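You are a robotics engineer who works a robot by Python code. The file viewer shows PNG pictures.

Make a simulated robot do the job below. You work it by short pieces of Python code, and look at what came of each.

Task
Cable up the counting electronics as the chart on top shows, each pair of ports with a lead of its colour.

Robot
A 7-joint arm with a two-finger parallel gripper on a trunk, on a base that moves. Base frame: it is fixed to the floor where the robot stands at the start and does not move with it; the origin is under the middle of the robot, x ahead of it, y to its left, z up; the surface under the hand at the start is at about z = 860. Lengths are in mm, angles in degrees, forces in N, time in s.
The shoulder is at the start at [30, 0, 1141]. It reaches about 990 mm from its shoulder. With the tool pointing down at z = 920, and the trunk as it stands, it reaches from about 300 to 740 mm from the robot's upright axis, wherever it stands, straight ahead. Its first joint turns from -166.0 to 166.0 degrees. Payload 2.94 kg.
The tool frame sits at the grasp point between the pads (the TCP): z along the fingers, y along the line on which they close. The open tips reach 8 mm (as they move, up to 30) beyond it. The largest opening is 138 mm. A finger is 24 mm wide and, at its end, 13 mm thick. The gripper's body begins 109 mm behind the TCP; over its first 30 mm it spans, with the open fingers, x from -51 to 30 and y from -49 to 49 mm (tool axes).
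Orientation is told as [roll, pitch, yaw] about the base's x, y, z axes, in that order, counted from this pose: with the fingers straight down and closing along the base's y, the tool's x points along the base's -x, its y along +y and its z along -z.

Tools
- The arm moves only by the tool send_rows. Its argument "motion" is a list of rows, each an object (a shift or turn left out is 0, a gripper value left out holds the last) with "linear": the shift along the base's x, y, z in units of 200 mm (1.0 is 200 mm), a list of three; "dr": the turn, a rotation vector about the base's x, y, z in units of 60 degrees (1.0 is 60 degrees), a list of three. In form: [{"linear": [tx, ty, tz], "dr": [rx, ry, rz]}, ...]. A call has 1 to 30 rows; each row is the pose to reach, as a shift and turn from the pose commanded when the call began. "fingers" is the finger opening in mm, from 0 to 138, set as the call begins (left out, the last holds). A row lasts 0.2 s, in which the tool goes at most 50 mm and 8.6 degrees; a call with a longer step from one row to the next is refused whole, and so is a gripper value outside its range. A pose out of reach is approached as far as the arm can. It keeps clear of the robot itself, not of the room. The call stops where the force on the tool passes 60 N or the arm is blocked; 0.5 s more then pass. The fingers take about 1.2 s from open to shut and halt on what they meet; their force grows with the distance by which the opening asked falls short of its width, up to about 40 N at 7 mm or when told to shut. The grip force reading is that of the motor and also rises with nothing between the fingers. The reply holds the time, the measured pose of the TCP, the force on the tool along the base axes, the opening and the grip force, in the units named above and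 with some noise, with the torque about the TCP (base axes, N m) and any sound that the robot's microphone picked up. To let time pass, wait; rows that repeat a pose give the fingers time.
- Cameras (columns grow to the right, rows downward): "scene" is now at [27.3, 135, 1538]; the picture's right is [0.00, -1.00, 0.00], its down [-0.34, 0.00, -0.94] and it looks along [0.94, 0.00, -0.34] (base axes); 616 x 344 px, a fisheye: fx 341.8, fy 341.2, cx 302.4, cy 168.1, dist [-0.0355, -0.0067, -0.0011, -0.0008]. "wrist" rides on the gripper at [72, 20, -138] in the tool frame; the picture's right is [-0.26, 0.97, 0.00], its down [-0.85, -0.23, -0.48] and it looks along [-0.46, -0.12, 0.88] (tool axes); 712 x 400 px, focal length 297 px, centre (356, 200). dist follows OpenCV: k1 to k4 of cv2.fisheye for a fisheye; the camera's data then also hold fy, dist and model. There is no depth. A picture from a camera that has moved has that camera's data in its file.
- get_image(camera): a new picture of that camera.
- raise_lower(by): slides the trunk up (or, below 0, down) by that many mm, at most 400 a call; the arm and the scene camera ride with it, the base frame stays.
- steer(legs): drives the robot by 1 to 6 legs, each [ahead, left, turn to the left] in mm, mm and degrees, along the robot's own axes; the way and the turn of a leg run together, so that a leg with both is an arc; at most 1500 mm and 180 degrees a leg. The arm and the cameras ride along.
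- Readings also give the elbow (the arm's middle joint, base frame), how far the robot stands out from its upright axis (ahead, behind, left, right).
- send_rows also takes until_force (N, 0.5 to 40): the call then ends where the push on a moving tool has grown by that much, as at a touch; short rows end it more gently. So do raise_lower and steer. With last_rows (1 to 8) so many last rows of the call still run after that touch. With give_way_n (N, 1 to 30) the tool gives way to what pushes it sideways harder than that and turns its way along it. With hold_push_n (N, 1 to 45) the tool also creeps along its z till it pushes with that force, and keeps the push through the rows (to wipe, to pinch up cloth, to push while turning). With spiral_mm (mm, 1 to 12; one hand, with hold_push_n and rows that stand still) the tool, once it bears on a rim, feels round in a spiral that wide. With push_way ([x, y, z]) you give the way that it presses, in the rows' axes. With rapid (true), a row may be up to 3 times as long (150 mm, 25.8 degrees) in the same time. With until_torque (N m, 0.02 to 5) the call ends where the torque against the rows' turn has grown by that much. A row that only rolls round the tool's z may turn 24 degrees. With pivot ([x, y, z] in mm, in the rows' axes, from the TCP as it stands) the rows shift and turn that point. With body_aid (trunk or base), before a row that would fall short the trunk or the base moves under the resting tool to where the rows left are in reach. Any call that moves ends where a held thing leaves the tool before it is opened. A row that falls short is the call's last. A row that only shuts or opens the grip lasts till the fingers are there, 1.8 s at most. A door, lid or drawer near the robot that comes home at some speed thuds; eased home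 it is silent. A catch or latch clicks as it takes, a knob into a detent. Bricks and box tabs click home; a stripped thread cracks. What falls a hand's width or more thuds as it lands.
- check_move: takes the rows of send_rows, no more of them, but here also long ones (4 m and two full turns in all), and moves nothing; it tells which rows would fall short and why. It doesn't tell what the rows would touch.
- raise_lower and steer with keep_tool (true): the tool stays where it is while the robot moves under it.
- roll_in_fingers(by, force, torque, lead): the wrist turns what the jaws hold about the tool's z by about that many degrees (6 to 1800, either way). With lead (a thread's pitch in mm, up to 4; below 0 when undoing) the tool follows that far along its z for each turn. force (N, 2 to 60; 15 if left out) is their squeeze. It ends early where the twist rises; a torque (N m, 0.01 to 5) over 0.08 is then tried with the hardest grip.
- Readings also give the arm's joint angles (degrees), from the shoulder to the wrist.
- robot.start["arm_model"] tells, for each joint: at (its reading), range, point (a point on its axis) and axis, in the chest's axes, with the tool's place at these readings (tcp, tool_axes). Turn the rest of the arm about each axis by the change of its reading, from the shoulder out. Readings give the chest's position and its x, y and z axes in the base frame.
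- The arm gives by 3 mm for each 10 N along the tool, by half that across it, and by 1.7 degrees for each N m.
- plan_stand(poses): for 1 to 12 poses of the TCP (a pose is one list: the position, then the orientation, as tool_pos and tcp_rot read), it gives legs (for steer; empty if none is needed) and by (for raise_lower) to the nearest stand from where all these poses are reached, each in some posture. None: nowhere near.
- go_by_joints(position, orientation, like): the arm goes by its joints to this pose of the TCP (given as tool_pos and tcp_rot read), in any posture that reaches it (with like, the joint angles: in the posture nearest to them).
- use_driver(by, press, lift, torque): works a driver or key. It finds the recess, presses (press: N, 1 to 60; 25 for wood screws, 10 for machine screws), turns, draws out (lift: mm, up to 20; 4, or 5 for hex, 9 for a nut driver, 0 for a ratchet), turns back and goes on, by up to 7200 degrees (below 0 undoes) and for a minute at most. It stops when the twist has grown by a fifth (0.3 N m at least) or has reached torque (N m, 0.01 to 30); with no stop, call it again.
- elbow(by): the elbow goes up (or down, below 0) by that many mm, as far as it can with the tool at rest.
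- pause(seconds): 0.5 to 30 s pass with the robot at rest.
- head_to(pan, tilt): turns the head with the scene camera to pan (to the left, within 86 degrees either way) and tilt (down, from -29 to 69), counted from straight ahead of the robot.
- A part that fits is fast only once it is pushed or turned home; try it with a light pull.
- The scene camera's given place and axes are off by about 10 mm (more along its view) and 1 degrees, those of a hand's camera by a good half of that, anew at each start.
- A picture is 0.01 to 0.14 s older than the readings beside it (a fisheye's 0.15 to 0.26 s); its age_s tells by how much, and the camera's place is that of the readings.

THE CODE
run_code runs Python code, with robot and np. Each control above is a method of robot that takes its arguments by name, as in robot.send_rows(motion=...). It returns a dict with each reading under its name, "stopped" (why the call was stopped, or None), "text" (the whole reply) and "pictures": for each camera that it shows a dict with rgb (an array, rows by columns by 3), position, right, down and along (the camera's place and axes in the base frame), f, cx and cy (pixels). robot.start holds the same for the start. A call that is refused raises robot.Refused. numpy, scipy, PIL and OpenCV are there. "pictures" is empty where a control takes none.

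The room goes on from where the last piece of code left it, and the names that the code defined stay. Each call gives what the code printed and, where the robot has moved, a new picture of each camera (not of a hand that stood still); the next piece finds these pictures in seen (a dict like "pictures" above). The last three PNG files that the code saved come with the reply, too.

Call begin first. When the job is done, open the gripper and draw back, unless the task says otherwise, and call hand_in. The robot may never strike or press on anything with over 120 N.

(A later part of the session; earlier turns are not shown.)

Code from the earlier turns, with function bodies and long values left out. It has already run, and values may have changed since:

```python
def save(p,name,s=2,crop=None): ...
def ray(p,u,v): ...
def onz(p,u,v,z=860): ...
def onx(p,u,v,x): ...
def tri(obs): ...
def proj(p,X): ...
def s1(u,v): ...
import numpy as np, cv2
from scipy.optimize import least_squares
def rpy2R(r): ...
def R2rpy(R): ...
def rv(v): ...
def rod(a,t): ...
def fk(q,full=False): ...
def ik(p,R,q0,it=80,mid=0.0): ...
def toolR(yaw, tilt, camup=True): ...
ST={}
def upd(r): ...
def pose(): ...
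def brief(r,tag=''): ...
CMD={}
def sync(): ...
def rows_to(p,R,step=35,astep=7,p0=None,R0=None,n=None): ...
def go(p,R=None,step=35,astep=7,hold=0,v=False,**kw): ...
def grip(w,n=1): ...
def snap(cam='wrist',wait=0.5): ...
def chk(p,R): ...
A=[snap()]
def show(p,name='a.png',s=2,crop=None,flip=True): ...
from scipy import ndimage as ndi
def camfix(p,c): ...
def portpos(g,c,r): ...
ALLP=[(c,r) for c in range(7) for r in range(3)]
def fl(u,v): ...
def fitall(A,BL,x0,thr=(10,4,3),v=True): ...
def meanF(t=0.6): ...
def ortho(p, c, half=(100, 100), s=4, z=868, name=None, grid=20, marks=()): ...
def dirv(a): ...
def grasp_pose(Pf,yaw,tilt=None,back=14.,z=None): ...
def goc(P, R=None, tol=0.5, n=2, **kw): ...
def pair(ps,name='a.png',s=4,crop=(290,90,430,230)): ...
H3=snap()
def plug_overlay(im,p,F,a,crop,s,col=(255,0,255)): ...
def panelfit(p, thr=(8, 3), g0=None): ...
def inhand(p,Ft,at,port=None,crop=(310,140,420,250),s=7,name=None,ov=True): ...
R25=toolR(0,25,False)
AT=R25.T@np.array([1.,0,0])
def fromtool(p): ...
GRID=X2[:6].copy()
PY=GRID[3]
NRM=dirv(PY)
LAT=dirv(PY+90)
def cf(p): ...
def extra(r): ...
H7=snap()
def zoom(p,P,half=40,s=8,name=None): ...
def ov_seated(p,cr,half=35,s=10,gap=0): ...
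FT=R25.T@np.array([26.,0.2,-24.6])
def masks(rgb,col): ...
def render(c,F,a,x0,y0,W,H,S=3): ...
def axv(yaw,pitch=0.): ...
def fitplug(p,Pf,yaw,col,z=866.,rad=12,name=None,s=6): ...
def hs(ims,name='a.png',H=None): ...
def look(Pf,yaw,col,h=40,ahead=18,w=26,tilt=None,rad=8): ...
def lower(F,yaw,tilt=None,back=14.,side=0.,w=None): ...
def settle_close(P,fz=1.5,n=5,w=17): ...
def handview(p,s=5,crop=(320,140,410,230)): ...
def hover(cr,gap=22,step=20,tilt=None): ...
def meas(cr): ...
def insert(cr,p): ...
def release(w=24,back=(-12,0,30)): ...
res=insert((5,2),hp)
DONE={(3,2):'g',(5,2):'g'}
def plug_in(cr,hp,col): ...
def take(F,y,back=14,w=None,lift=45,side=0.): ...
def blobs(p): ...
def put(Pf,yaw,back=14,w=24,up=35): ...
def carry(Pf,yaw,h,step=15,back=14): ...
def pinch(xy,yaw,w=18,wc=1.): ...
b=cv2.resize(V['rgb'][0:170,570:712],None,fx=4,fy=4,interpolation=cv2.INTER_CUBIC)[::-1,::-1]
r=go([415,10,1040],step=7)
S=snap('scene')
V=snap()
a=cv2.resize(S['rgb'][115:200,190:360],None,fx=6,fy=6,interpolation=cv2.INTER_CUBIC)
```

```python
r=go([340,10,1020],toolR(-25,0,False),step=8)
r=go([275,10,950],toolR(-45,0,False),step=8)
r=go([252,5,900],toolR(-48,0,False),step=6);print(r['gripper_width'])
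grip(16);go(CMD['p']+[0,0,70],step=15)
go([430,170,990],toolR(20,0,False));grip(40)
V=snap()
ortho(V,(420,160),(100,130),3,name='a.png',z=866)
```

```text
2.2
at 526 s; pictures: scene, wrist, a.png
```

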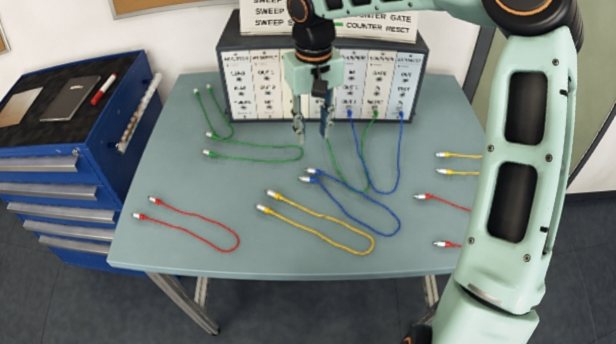

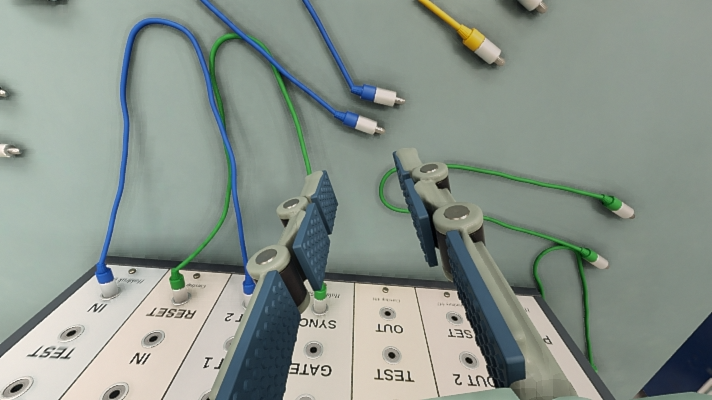

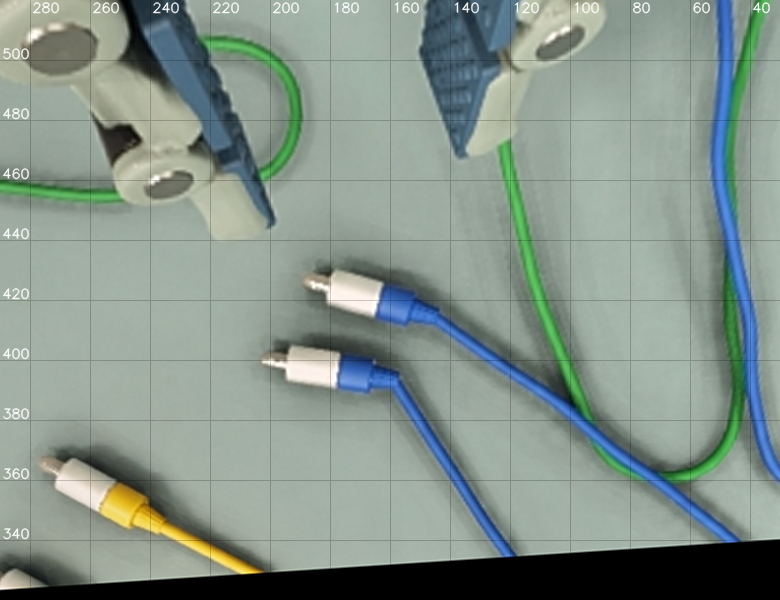

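```python
F,y,q,im,p=look((424,180),77,'b',w=20,rad=4);assert q>0.65
Hh=take(F,y,side=-2)
go([450,130,1020],toolR(45,25,False),step=15,astep=5)
go([520,10,1030],toolR(PY,25,False),step=15,astep=5)
hp=hover((5,1),step=12)
hs([im,handview(Hh),handview(hp)],H=280)
```

```text
plug [423.71 177.38 866.  ] 74.5 0.78
touch dz 1.2 dxy [ 0.09 -1.05] True
closed dz 0.5 F [ 0.61 -0.2   2.75] w 11.9
gap 22.4 lat 1.6 up 1.5 n 6 rms 0.06 F [-0.3  0.2  0. ] w 11.9
at 543 s; pictures: scene, wrist, a.png
```

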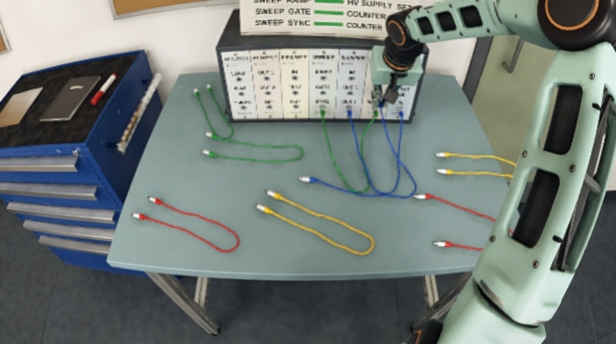

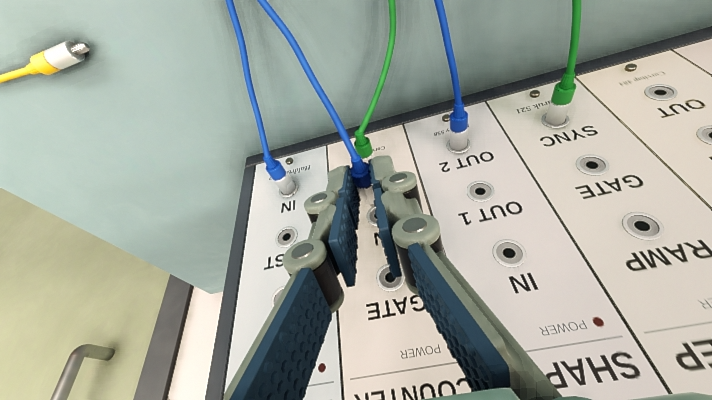

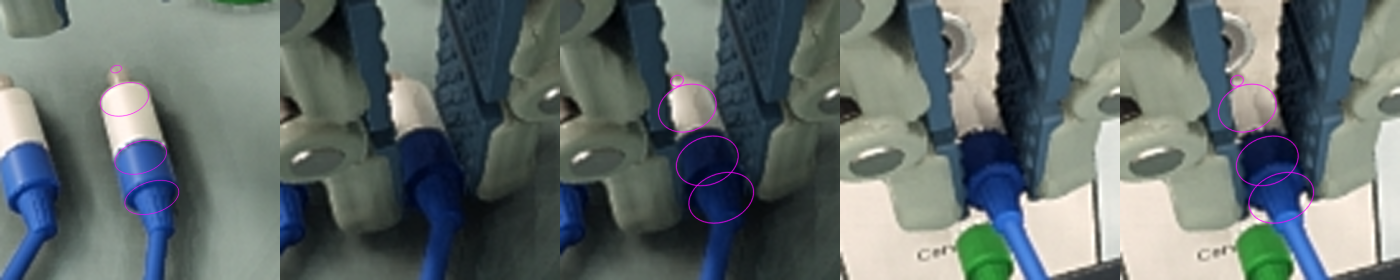

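```python
FT0=R25.T@np.array([26.,0.2,-24.6])
def fithand(p,col):
    c=cf(p);x0,y0,W,H=335,145,60,75
    mc,ms=masks(p['rgb'][y0:y0+H,x0:x0+W],col)
    def cost(dx):
        rc,rs=render(c,p['tp']+p['tR']@(FT0+AT*dx),p['tR']@AT,x0,y0,W,H,S=4)
        return float((rc*(1-2*mc)+rs*mc).sum())
    ds=np.arange(-8,8.1,0.25);cs=[cost(d) for d in ds];return float(ds[np.argmin(cs)])
print([fithand(p_,c_) for p_,c_ in ((H3,'g'),(H7,'g'),(res,'g'),(Hh,'b'),(hp,'b'))])
```

```text
[-0.5, -1.25, -1.25, 1.5, 2.0]
at 543 s; pictures: none, as the robot has not moved
```

```python
def setFT(p,col):
    global FT
    dx=fithand(p,col)+1.5;FT=FT0+AT*dx;print('in-hand dx',dx);return dx
setFT(hp,'b');hp=meas((5,1))
z=plug_in((5,1),hp,'b')
go([510,30,1040]);go([420,170,1000],toolR(60,25,False))
F,y,q,im,p=look((398,194),80,'b',w=24,rad=12)
hs([z,im,ortho(p,(390,170),(60,70),3,z=866)],H=360)
```

```text
in-hand dx 3.5
gap 19.0 lat 1.6 up 1.5 n 6 rms 0.07 F [ 0.5  0.6 -0.8] w 11.9
gap 13.5 lat -0.0 up 0.1 n 6 rms 0.15 F [0.1 0.3 0.6] w 11.9
  d -9.0 gap 8.9 push 0.4 side -0.3 0.5 
  d -6.0 gap 8.0 push 2.7 side 0.1 -0.2 
  d -4.0 gap 6.1 push 4.6 side -1.6 0.6 
  d -2.0 gap 5.9 push 7.6 side -0.8 0.7 
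  d 0.0 gap 3.0 push 9.9 side -1.1 3.0 
  d 2.0 gap 2.3 push 8.2 side -1.6 0.9 
  d 4.0 gap -0.6 push 8.6 side -1.1 0.6 ['heard: snap']
  d 6.0 gap -0.7 push 13.0 side -1.8 1.6 
  d 8.0 gap -0.8 push 16.4 side -2.0 2.2 
  d 10.0 gap -1.0 push 20.4 side -0.2 2.6 
gap -0.6 lat 0.2 up -0.1 n 6 rms 0.05 F [-21.2   0.8   2.9] w 11.9
relaxed [-2.85  2.16  1.32]
plug [396.76 193.15 866.  ] 81.3 0.78
at 564 s; pictures: scene, wrist, a.png
```

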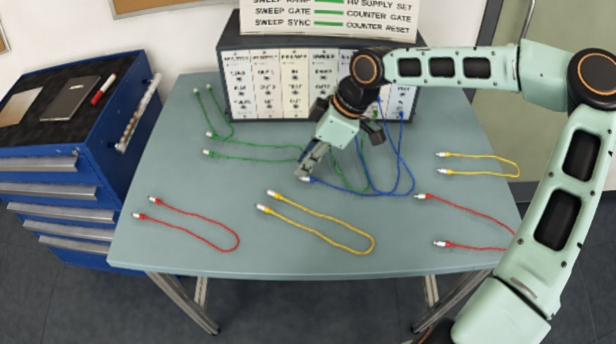

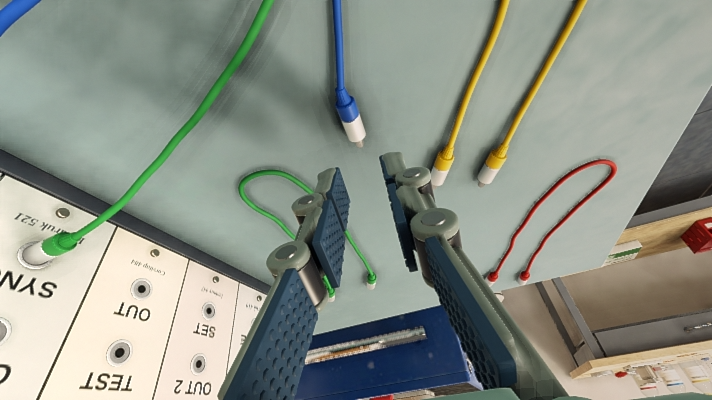

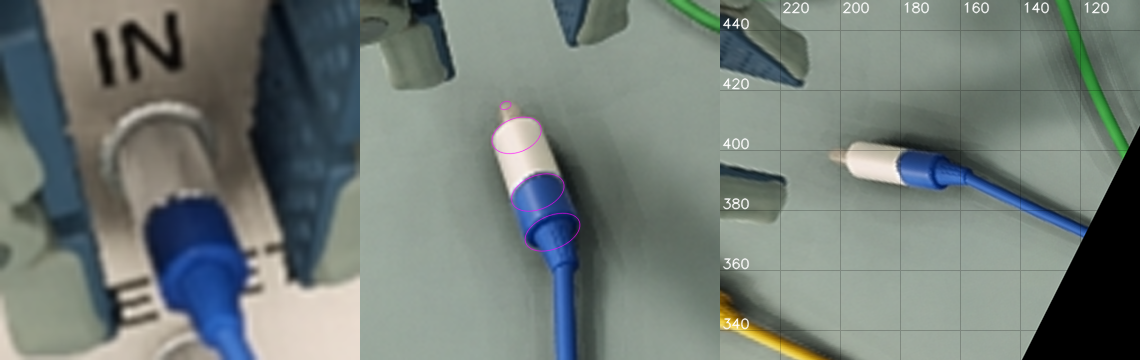

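```python
Hh=take(F,y);setFT(Hh,'b')
go([440,150,1020],toolR(45,25,False),step=15,astep=5)
go([520,72,1030],toolR(PY,25,False),step=15,astep=5)
hp=hover((4,1),step=12);print(fithand(hp,'b')+1.5)
hs([handview(Hh),handview(hp)],H=280)
```

```text
touch dz 1.0 dxy [-2.69 -1.1 ] True
closed dz -0.5 F [-0.05  0.02  2.66] w 12.0
in-hand dx 3.0
gap 25.1 lat 0.7 up -1.0 n 8 rms 0.64 F [-0.3 -0.6 -0.7] w 12.0
3.5
at 579 s; pictures: scene, wrist, a.png
```

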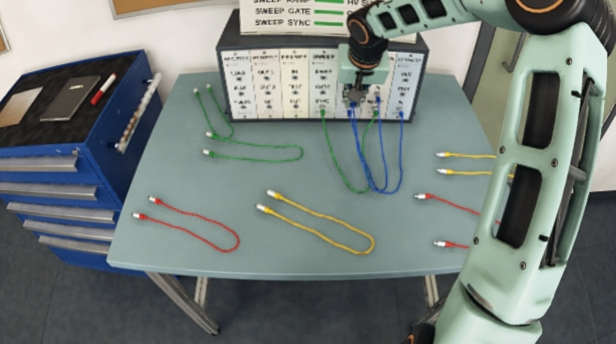

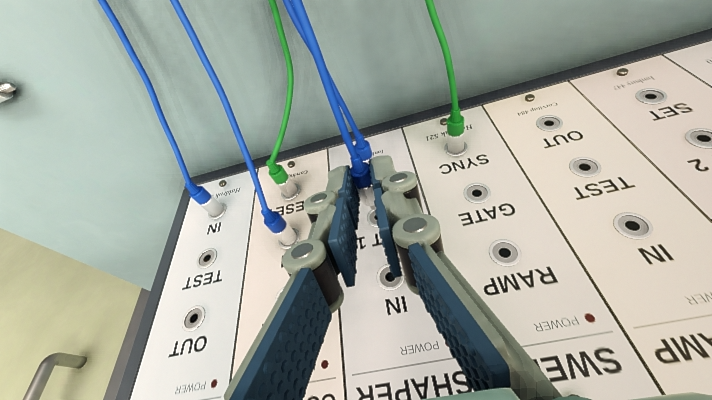

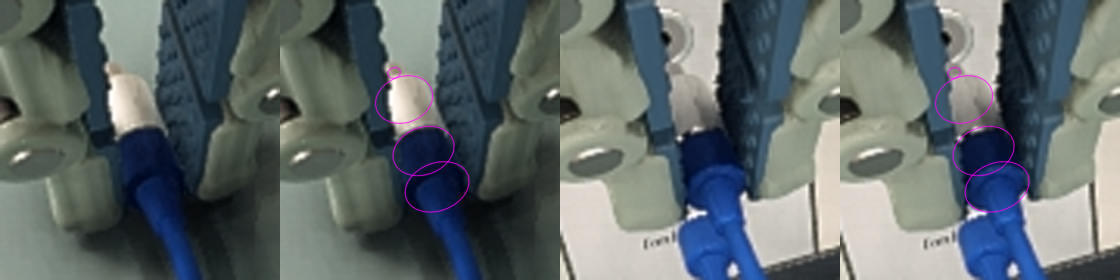

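```python
z=plug_in((4,1),hp,'b')
go([500,100,1040]);go([480,420,990],toolR(55,25,False))
go([510,455,950],toolR(55,25,False))
V=snap()
hs([z,ortho(V,(520,440),(70,90),4,z=866)],H=500)
```

```text
gap 12.6 lat -0.7 up -0.1 n 6 rms 0.04 F [-0.7 -0.2  0. ] w 12.0
  d -9.0 gap 9.8 push -0.3 side 0.1 -0.4 
  d -6.0 gap 7.2 push 2.9 side 0.2 -1.1 
  d -4.0 gap 6.7 push 4.7 side 0.3 -0.4 
  d -2.0 gap 5.6 push 7.5 side -0.9 0.6 
  d 0.0 gap 5.0 push 9.7 side -0.3 0.8 
  d 2.0 gap 4.6 push 10.3 side -0.1 -1.0 
  d 4.0 gap 1.2 push 8.3 side -0.6 -1.2 ['heard: snap']
  d 6.0 gap 1.1 push 11.0 side -0.6 1.0 
  d 8.0 gap 0.9 push 14.4 side -0.8 0.0 
  d 10.0 gap 0.8 push 18.4 side -2.1 2.2 
gap 0.1 lat 0.1 up 0.6 n 5 rms 0.03 F [-19.5  -2.1   2. ] w 12.0
relaxed [ 3.03 -2.74 -1.56]
at 600 s; pictures: scene, wrist, a.png
```

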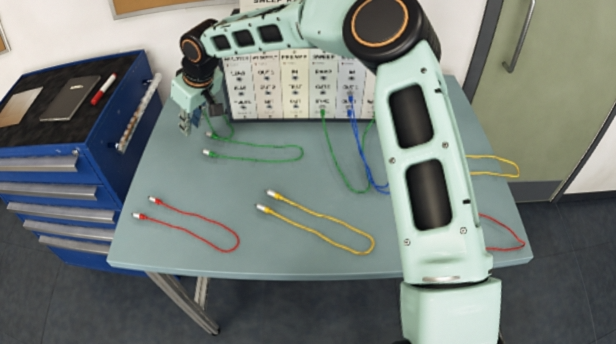

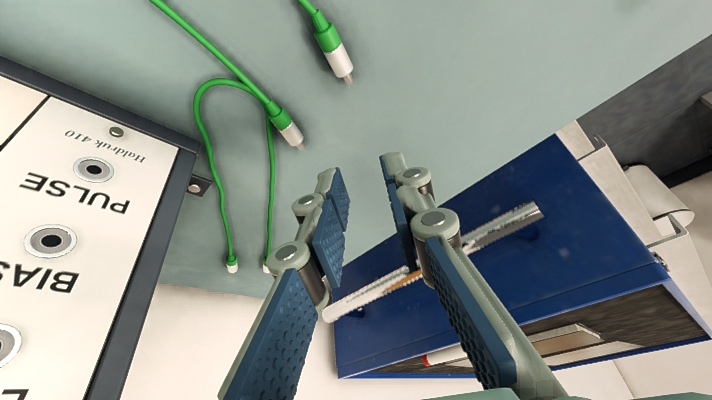

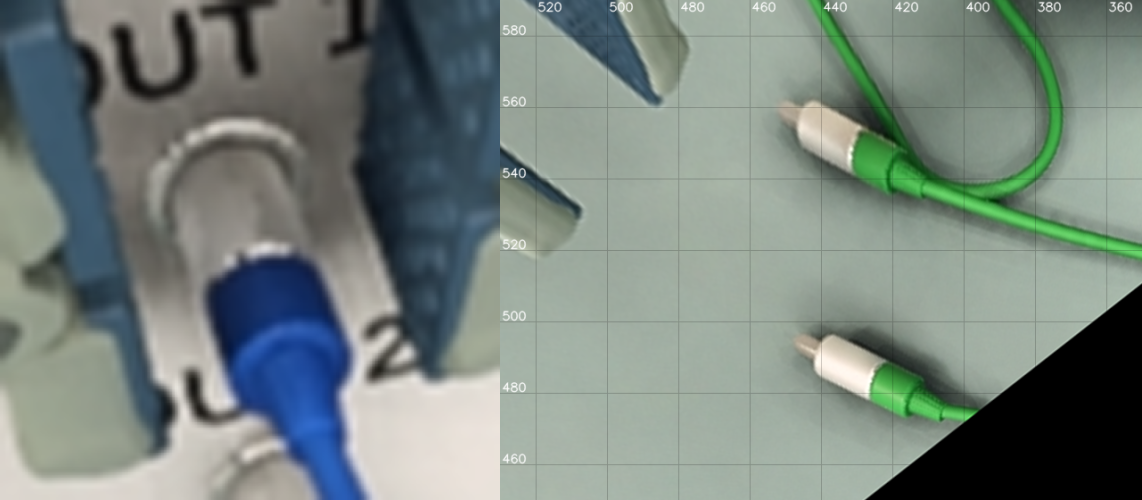

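```python
F,y,q,im,p=look((491,439),63,'g',w=24,rad=4);assert q>0.65
Hh=take(F,y);setFT(Hh,'g')
go([470,350,1000],toolR(35,25,False),step=15,astep=5)
go([520,140,1010],toolR(PY,25,False),step=15,astep=5)
hp=hover((3,1),step=12);print(fithand(hp,'g')+1.5)
hs([im,handview(Hh),handview(hp)],H=280)
```

```text
plug [490.33 437.64 866.  ] 64.0 0.83
touch dz 2.2 dxy [-2.34  0.57] True
closed dz -0.4 F [-0.37  0.22  3.03] w 12.2
in-hand dx 2.75
gap 23.6 lat -1.3 up 1.4 n 8 rms 0.05 F [ 0.2 -0.6 -0.1] w 12.2
2.75
at 616 s; pictures: scene, wrist, a.png
```

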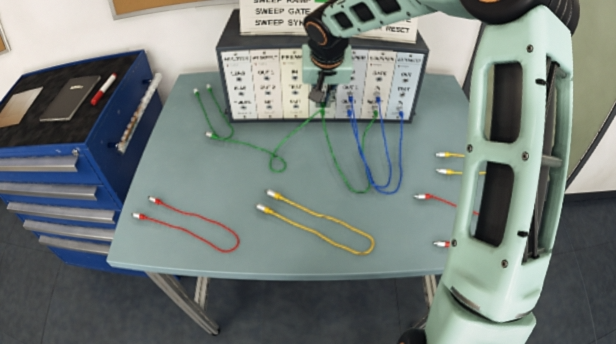

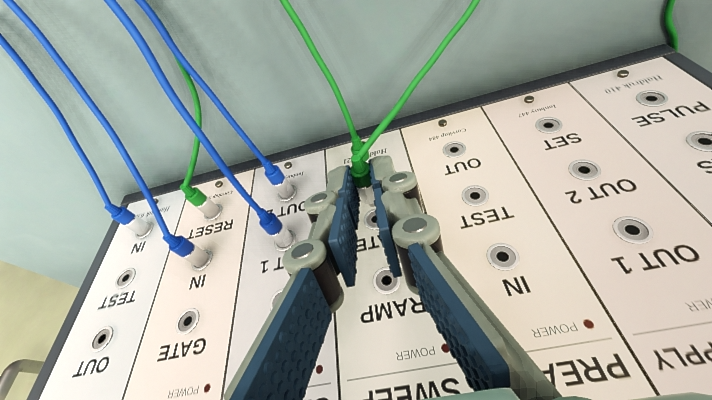

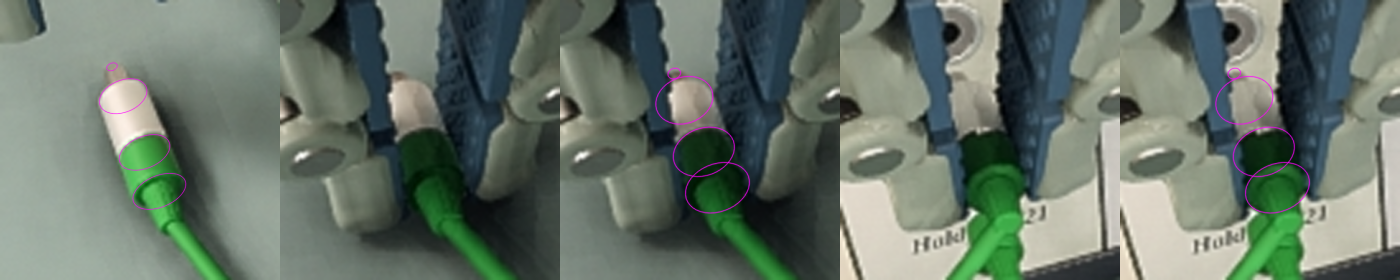

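```python
z=plug_in((3,1),hp,'g')
go([500,200,1040]);go([490,420,990],toolR(55,25,False))
F,y,q,im,p=look((556,443),60,'g',w=22,rad=8)
hs([z,im,ortho(p,(550,430),(50,60),4,z=866,grid=10)],H=400)
```

```text
gap 14.5 lat -0.1 up -0.3 n 6 rms 0.17 F [ 0.5 -0.1 -0.3] w 12.2
  d -9.0 gap 8.3 push 1.1 side -0.4 -0.2 
  d -6.0 gap 7.8 push 3.7 side -0.4 -0.4 
  d -4.0 gap 6.5 push 5.7 side -0.5 -0.1 
  d -2.0 gap 5.1 push 7.1 side -0.4 -0.1 
  d 0.0 gap 4.1 push 10.0 side -0.7 1.0 
  d 2.0 gap 0.1 push 8.0 side 0.5 -0.4 ['heard: snap']
  d 4.0 gap -0.2 push 10.8 side 0.7 0.5 
  d 6.0 gap -0.3 push 15.1 side 0.6 1.8 
  d 8.0 gap -0.4 push 17.7 side -1.0 1.4 
  d 10.0 gap -0.7 push 21.4 side -1.3 1.6 
gap -0.2 lat 0.2 up -0.1 n 5 rms 0.03 F [-21.8  -0.6   1.9] w 12.2
relaxed [ 1.9  -0.35  2.09]
plug [554.86 442.53 866.  ] 63.1 0.86
at 636 s; pictures: scene, wrist, a.png
```

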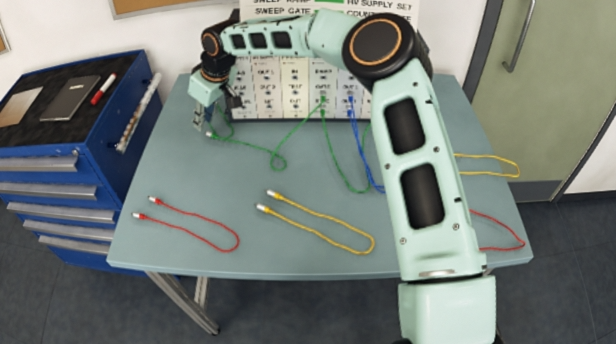

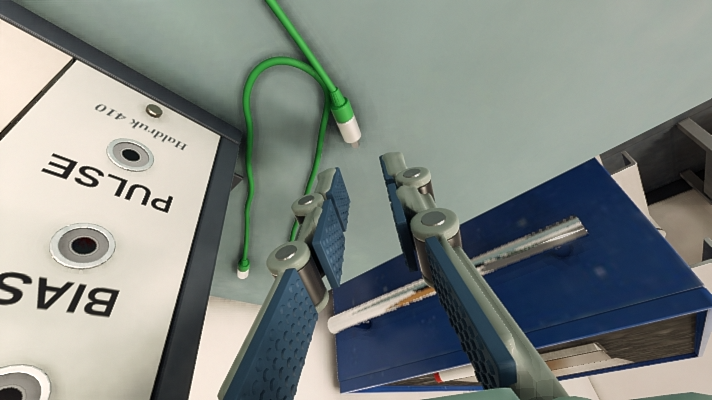

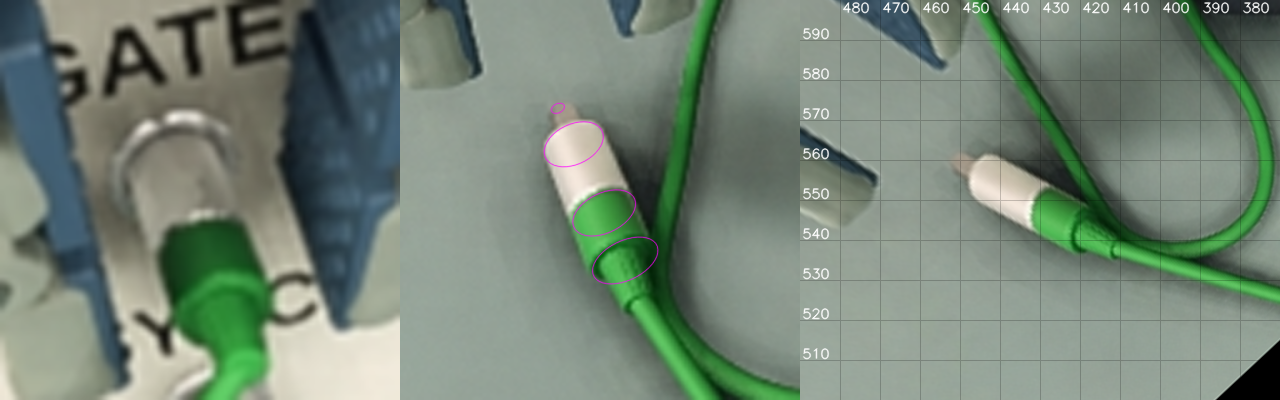

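```python
print(meanF())
go([500,420,975],toolR(55,25,False),step=15)
go([470,340,975],toolR(60,5,False),step=20)
V=snap()
ortho(V,(480,310),(80,120),4,name='a.png',z=862)
```

```text
[ 0.26  0.02 -0.12]
at 640 s; pictures: scene, wrist, a.png
```

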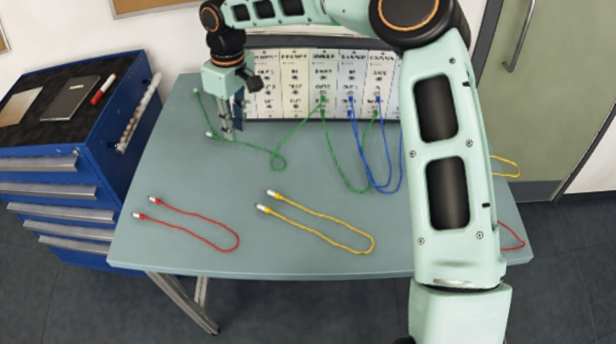

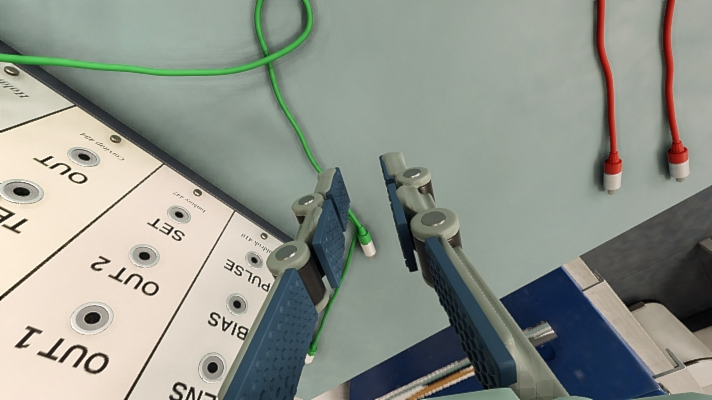

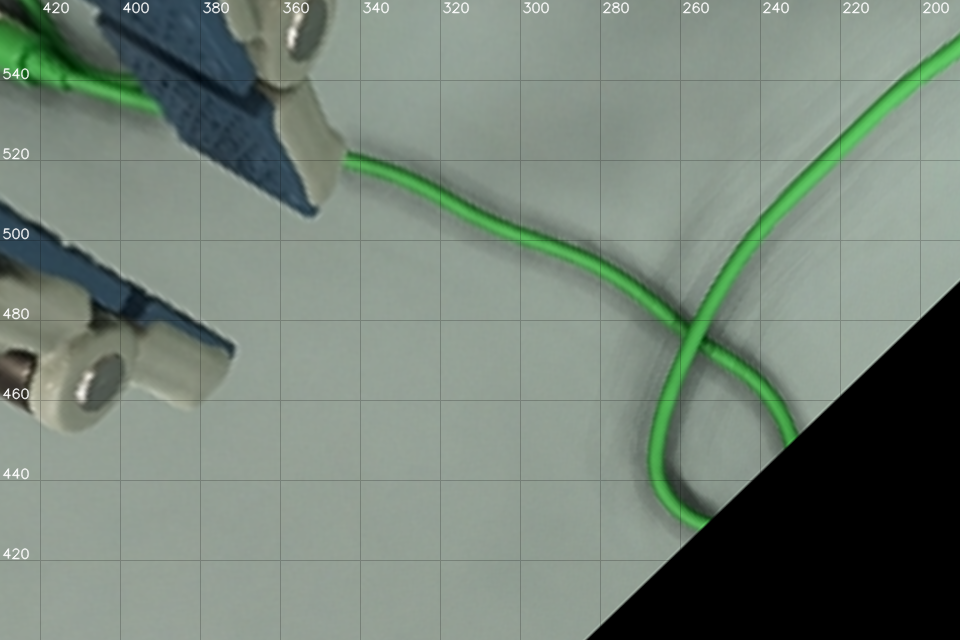

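```python
go([500,320,940],toolR(68,0,False))
pinch((508,318),68,w=16)
go(CMD['p']+[0,0,5],step=4)
r=go([435,305,895],toolR(50,0,False),step=6);print(r['gripper_width'])
go(CMD['p']+[0,0,-3],step=3);grip(20);go(CMD['p']+[0,0,70],step=15)
go([485,385,965],toolR(50,25,False))
V=snap()
ortho(V,(490,370),(80,100),4,name='a.png',z=866)
```

```text
pinch z 888.7 w 2.8 39.9 [-0.11 -0.04  3.94]
2.6
at 657 s; pictures: scene, wrist, a.png
```

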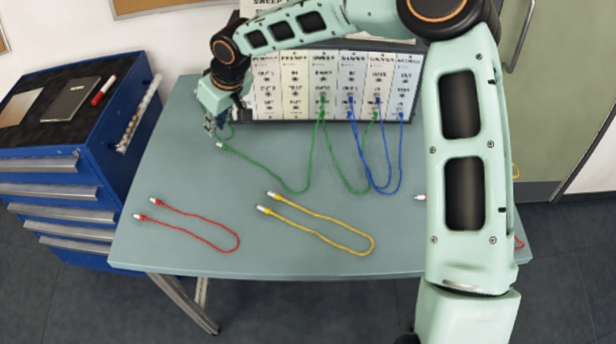

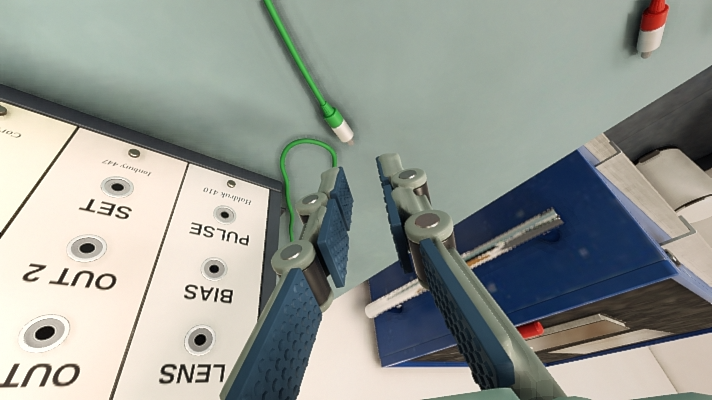

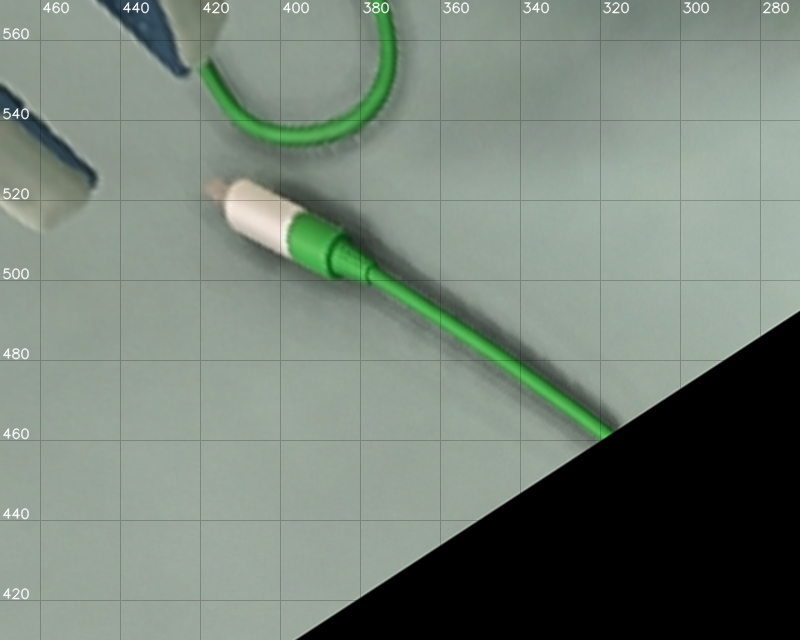

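```python
F,y,q,im,p=look((519,409),62,'g',w=20,rad=4);assert q>0.65
Hh=take(F,y,side=2,back=13);setFT(Hh,'g')
go([460,330,1040],toolR(35,25,False),step=15,astep=5)
go([470,140,1080],toolR(5,25,False),step=15,astep=5)
go([510,5,1065],toolR(PY,25,False),step=15,astep=5)
hp=hover((5,0),step=12);print(fithand(hp,'g')+1.5)
hs([im,handview(Hh),handview(hp)],H=280)
```

```text
plug [518.53 408.58 866.  ] 62.8 0.83
touch dz 0.8 dxy [-1.01  0.07] True
closed dz 0.3 F [-0.79  0.27  1.74] w 11.5
in-hand dx 0.75
gap 22.7 lat 0.5 up -0.3 n 6 rms 0.68 F [-1.   0.  -0.3] w 11.5
1.0
at 676 s; pictures: scene, wrist, a.png
```

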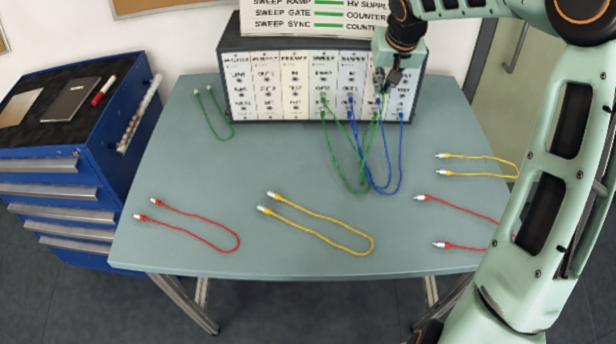

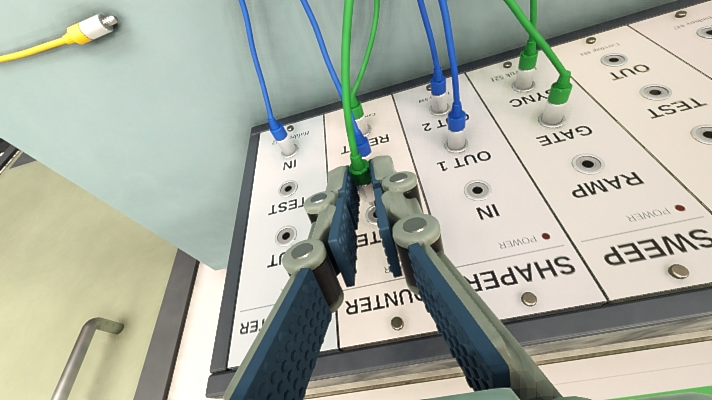

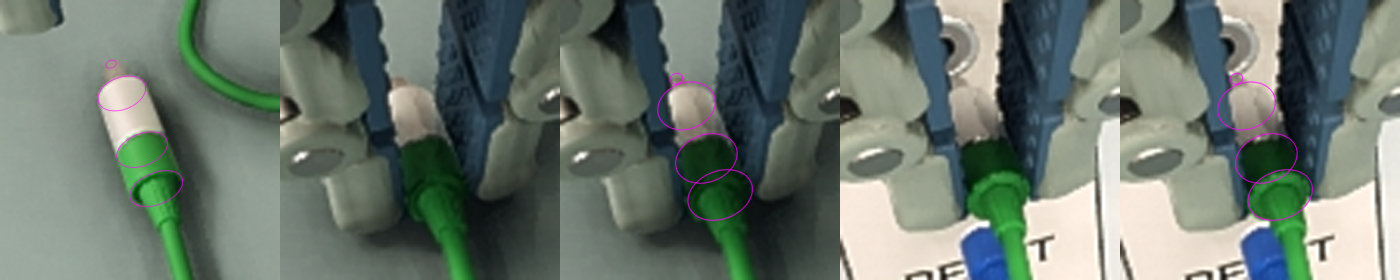

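```python
z=plug_in((5,0),hp,'g')
go([490,-40,1080],toolR(PY,25,False))
def leds(p):
    f=p['rgb'].astype(float);g=f.mean(2);bg=ndi.median_filter(g,21)
    m=(g<0.55*bg)&(bg>110)
    lab,n=ndi.label(m);out=[]
    for i,s in enumerate(ndi.find_objects(lab)):
        mm=lab[s]==i+1;a=mm.sum();h,w=mm.shape
        if a<4 or a>200 or a/(h*w)<0.55 or max(h,w)>2.2*min(h,w): continue
        col=f[s][mm].mean(0)
        if col[0]<1.35*col[1]: continue
        y0,y1,x0,x1=max(s[0].start-2,0),s[0].stop+2,max(s[1].start-2,0),s[1].stop+2
        sub=g[y0:y1,x0:x1];b=bg[y0:y1,x0:x1].mean()
        W=np.clip(0.75*b-sub,0,0.4*b)*ndi.binary_dilation(lab[y0:y1,x0:x1]==i+1,iterations=1)
        yy,xx=np.indices(W.shape);out.append(((W*xx).sum()/W.sum()+x0,(W*yy).sum()/W.sum()+y0,a))
    return np.array(out).reshape(-1,3)
def aligned(p):
    # camera moved so that the nominal grid explains the picture
    pf=panelfit(p);c=dict(cf(p));x=pf['x'];Rr=rv(x[3:])
    c['position']=c['position']-Rr.T@x[:3]
    for k in ('right','down','along'): c[k]=Rr.T@c[k]
    return c
obs={k:[] for k in range(7)}
for p in A:
    c=aligned(p)
    for u,v,a in leds(p):
        o,d=ray(c,u,v);Xp=o+d*((portpos(GRID,3,1)-o)@NRM)/(d@NRM)
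        for k in range(7):
            e=Xp-portpos(GRID,k,0)
            if 15<e@LAT<35 and 25<e[2]<55: obs[k].append((c,u,v))
LED={}
for k in range(7):
    Xp,e=tri(obs[k]);LED[k]=Xp;d=Xp-portpos(GRID,k,0);print(k,len(e),np.round([d@NRM,d@LAT,d[2]],2),np.round(np.max(e),2))
hs([z])
```

```text
gap 13.9 lat -0.3 up 0.0 n 4 rms 0.05 F [-0.1  0.4 -0.2] w 11.5
  d -9.0 gap 9.6 push -0.0 side 0.0 -0.1 
  d -6.0 gap 7.1 push 2.7 side -0.7 0.4 
  d -4.0 gap 6.9 push 4.5 side -0.8 1.1 
  d -2.0 gap 5.4 push 7.4 side -0.8 1.2 
  d 0.0 gap 3.7 push 9.5 side -0.9 2.9 
  d 2.0 gap 3.5 push 10.2 side -1.0 3.1 
  d 4.0 gap 1.1 push 9.8 side -1.0 2.6 ['heard: snap']
  d 6.0 gap 1.0 push 13.8 side -1.1 2.7 
  d 8.0 gap 0.9 push 14.9 side -2.0 3.0 
  d 10.0 gap 0.8 push 18.4 side -0.5 4.0 
gap -0.1 lat 0.3 up -0.3 n 4 rms 0.05 F [-18.7  -1.3   3.4] w 11.5
relaxed [ 4.69 -1.31 -1.13]
0 3 [ 0.42 23.51 41.1 ] 0.45
1 5 [ 0.24 23.55 41.28] 0.27
2 9 [ 0.23 23.57 41.24] 0.22
3 7 [ 0.22 23.64 41.25] 0.14
4 10 [ 0.14 23.66 41.35] 0.42
5 8 [ 0.26 23.67 41.29] 0.11
6 5 [ 0.24 23.63 41.32] 0.13
at 693 s; pictures: scene, wrist, a.png
```

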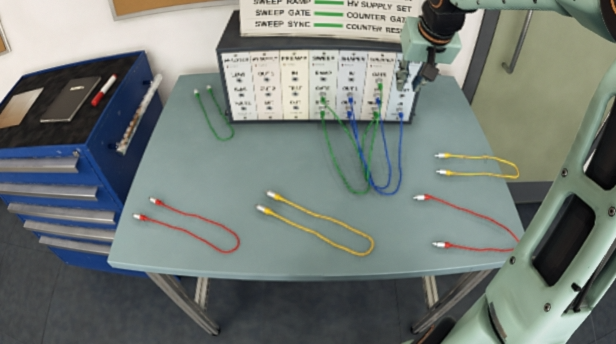

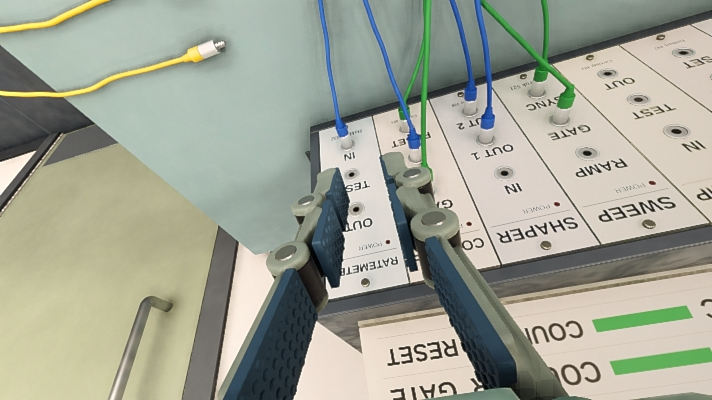

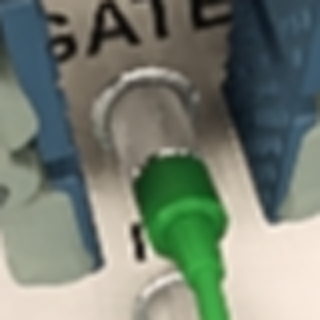

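```python
LEDP=np.array([portpos(GRID,k,0)+NRM*0.23+LAT*23.6+[0,0,41.28] for k in range(7)])
def panelfit(p,thr=(8,3),g0=None):
    B=blobs(p);L=leds(p);c=cf(p)
    PP=np.vstack([[portpos(GRID,*cr) for cr in ALLP],LEDP]);x=np.zeros(6);C=c['position']
    free=np.array([cr not in DONE for cr in ALLP]+[True]*7)
    def model(x): return (PP-C)@rv(x[3:]).T+C+x[:3]
    for th in thr:
        uv=proj(c,model(x));T=np.full((28,2),1e4)
        for sl,Q in ((slice(0,21),B),(slice(21,28),L)):
            if len(Q): T[sl]=Q[np.linalg.norm(uv[sl,None]-Q[None,:,:2],axis=2).argmin(1),:2]
        m=(np.linalg.norm(uv-T,axis=1)<th)&free
        if m.sum()<2: return None
        s=least_squares(lambda x:np.r_[(proj(c,model(x)[m])-T[m]).ravel()/0.25,x[:3]/2.,x[3:]/0.25],x,loss='soft_l1');x=s.x
    e=proj(c,model(x)[m])-T[m]
    return dict(P=dict(zip(ALLP,model(x))),n=int(m.sum()),rms=float(e.std()),x=x)
pf=panelfit(hp);print(pf['n'],pf['rms'],pf['P'][5,0]-hp['port'])
def release(w=24,back=(-12,0,30)):
    p,RR=pose();go(p+NRM*1.5,hold=2);F=meanF(0.5);print('relaxed',F)
    grip(w);q=snap(wait=0)
    go(CMD['p']+back,step=12);return q
go([450,-170,1020],toolR(70,25,False))
Pq=onz(cf(snap()),356,200);
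F,y,q,im,p=look((478,-150),85,'y',w=24,rad=16)
hs([im,ortho(p,(460,-170),(70,70),3,z=866)],H=400)
```

```text
7 0.06304214680810129 [ 0.03  0.12 -0.07]
plug [ 467.42 -154.95  866.  ] 92.0 0.84
at 698 s; pictures: scene, wrist, a.png
```

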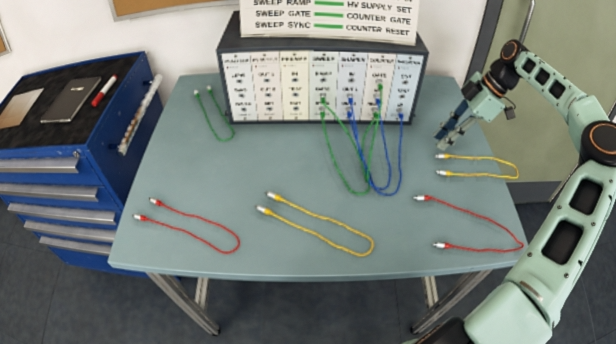

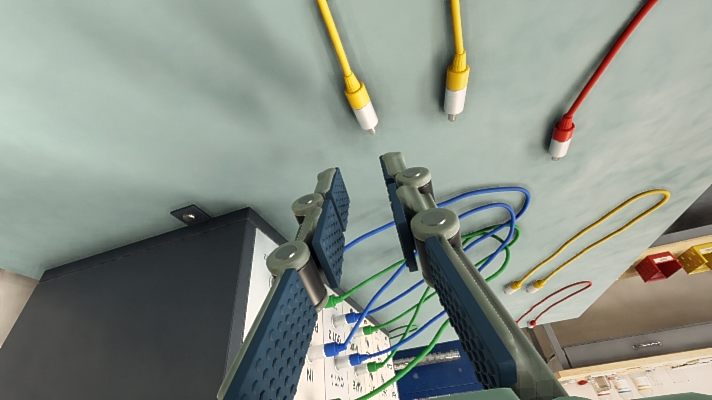

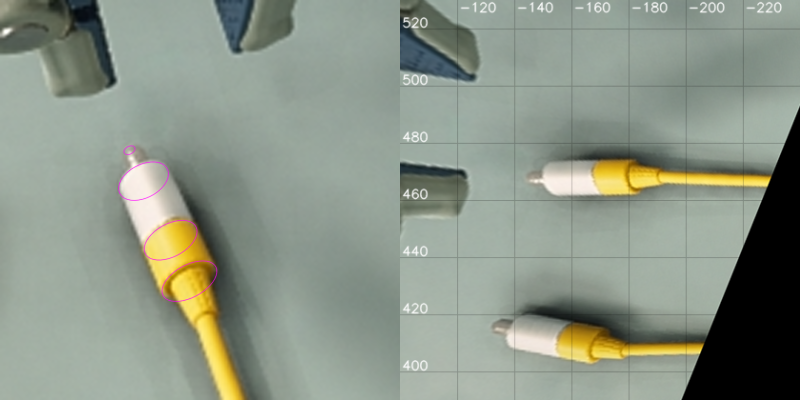

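```python
Hh=take(F,y);setFT(Hh,'y')
go([450,-110,1010],toolR(65,25,False),step=15,astep=5)
go([450,-10,1075],toolR(25,25,False),step=15,astep=5)
go([500,72,1070],toolR(PY,25,False),step=15,astep=5)
hp=hover((4,0),step=12);print(fithand(hp,'y')+1.5)
hs([handview(Hh),handview(hp)],H=280)
```

```text
touch dz 0.7 dxy [-1.03 -1.21] True
closed dz -0.4 F [ 0.29 -0.02  1.88] w 12.0
in-hand dx 2.0
gap 22.8 lat 0.4 up -0.8 n 8 rms 0.04 F [ 0.2  0.2 -1.3] w 12.0
1.75
at 714 s; pictures: scene, wrist, a.png
```

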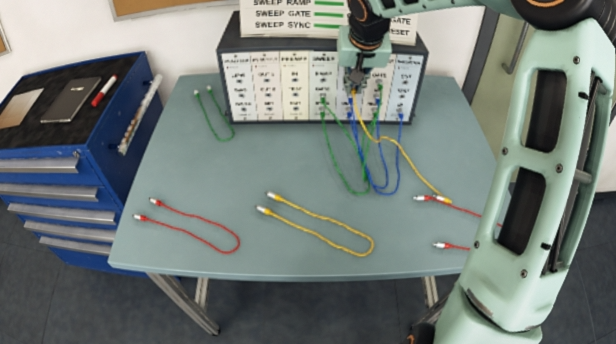

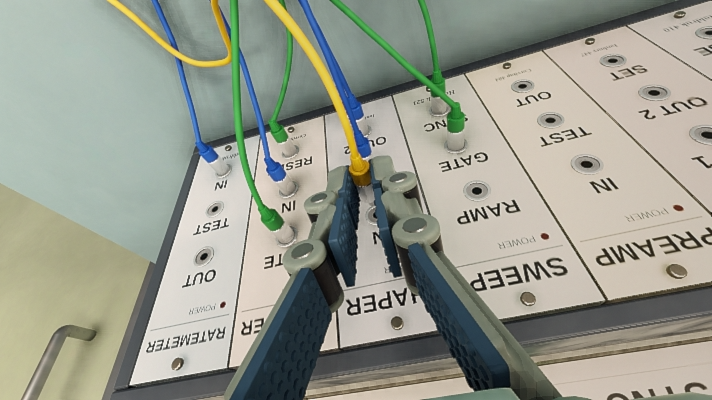

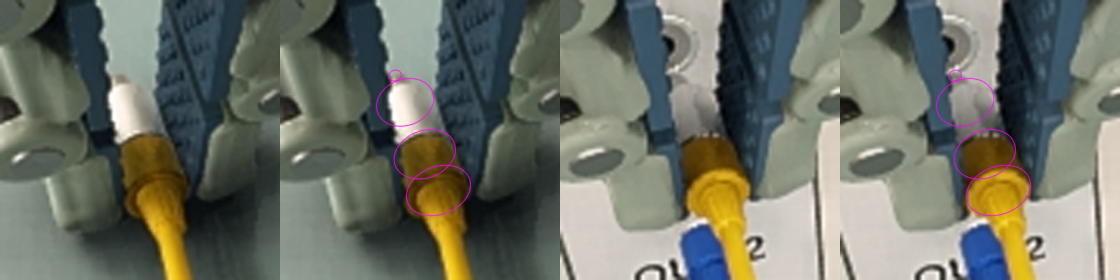

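```python
z=plug_in((4,0),hp,'y')
go([470,40,1090]);grip(60)
go([420,-40,1040],toolR(10,15,False))
V=snap();show(V,'a.png',2,(150,0,600,300))
go([350,-130,960],toolR(60,15,False));grip(30)
V2_=snap()
hs([z,ortho(V2_,(345,-115),(60,80),4,z=866,grid=10)],'b.png',H=440)
```

```text
gap 13.7 lat -0.0 up -0.6 n 7 rms 0.04 F [-0.1  0.1  0. ] w 12.0
  d -9.0 gap 9.5 push 0.4 side -0.1 0.4 
  d -6.0 gap 6.3 push 2.7 side -0.6 2.2 
  d -4.0 gap 6.4 push 4.3 side -1.4 2.4 
  d -2.0 gap 5.4 push 6.0 side -0.8 1.0 
  d 0.0 gap 4.8 push 8.1 side -0.6 1.6 
  d 2.0 gap 2.2 push 8.0 side -0.6 2.2 
  d 4.0 gap 0.5 push 8.2 side -0.2 1.1 ['heard: snap']
  d 6.0 gap -0.1 push 10.6 side -0.7 3.1 
  d 8.0 gap -0.3 push 14.8 side -1.1 3.2 
  d 10.0 gap -0.5 push 18.9 side -0.8 3.5 
gap -0.4 lat 0.4 up -0.2 n 5 rms 0.12 F [-18.6  -0.9   2.3] w 12.0
relaxed [-3.33 -0.26 -1.37]
at 738 s; pictures: scene, wrist, a.png, b.png
```

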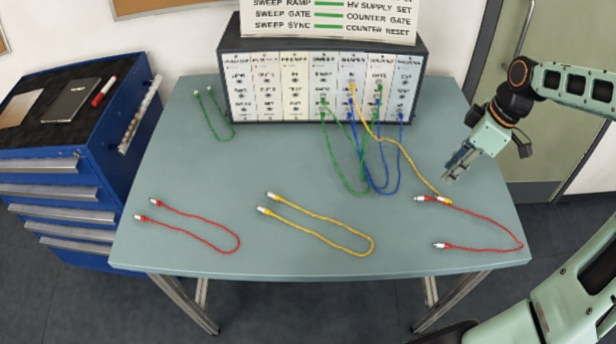

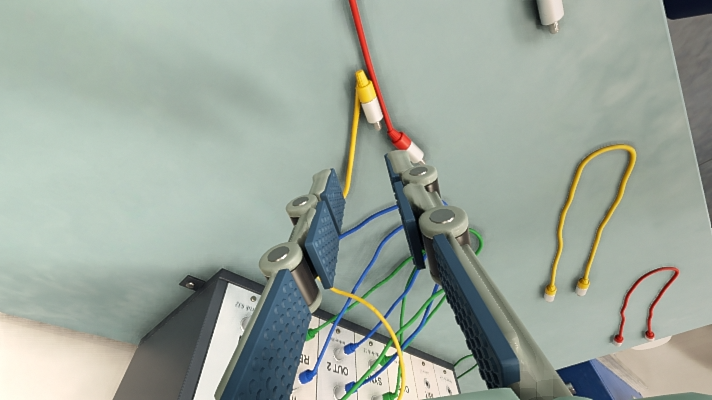

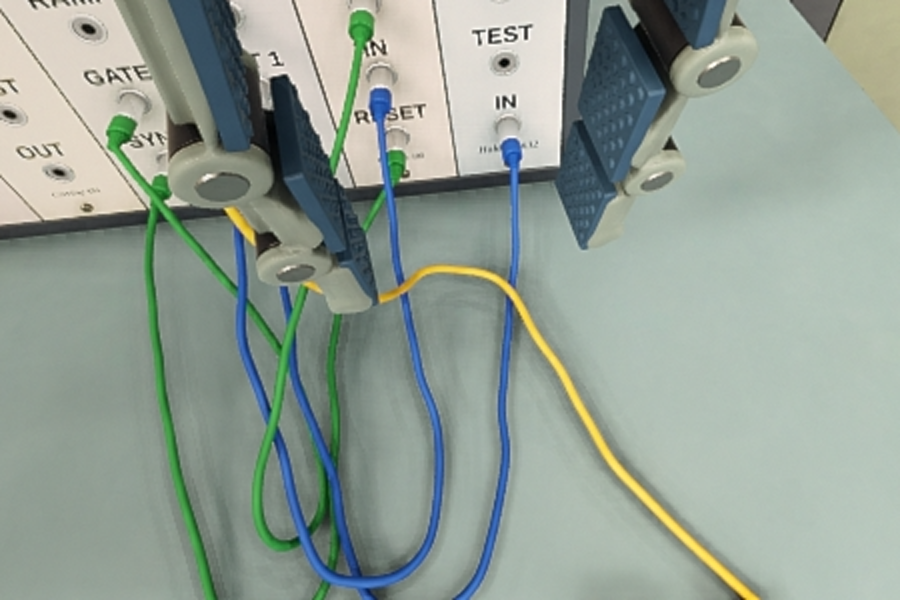

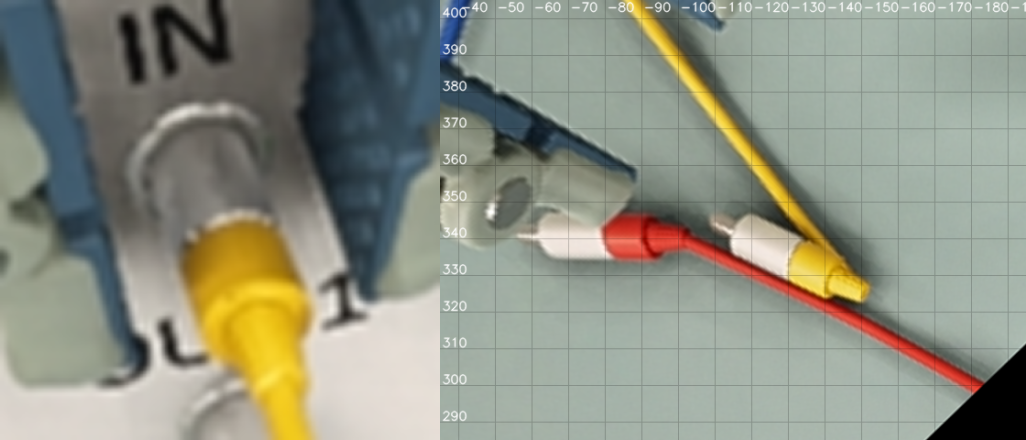

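```python
go([385,-93,940],toolR(39,0,False))
Vp=snap()
pinch((386,-93),39,w=16)
r=go([400,-110,990],step=8);assert not r['bad']
r=go([455,-195,985],toolR(60,0,False),step=8);assert not r['bad']
S=snap('scene');V=snap()
```

```text
pinch z 887.9 w 2.3 39.7 [ 0.41 -0.74  1.74]
at 755 s; pictures: scene, wrist
```

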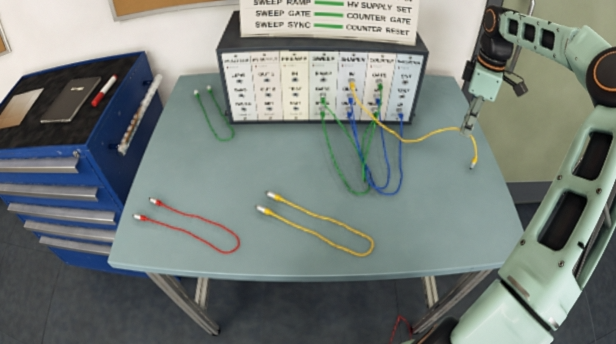

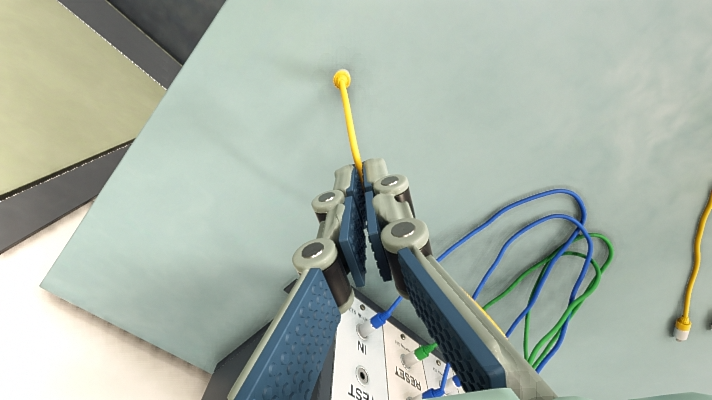

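```python
r=go([455,-190,985],toolR(110,0,False),step=8,astep=4);assert not r['bad']
r=go([452,-180,945],step=5)
r=go([442,-150,910],step=5)
r=go([436,-132,894],step=4,hold=2)
grip(20);go(CMD['p']+[0,0,70],step=10)
robot.head_to(pan=-15,tilt=69)
S=snap('scene',1.0);V=snap()
save(S,'a.png',2)
```

```text
at 771 s; pictures: scene, wrist, a.png
```

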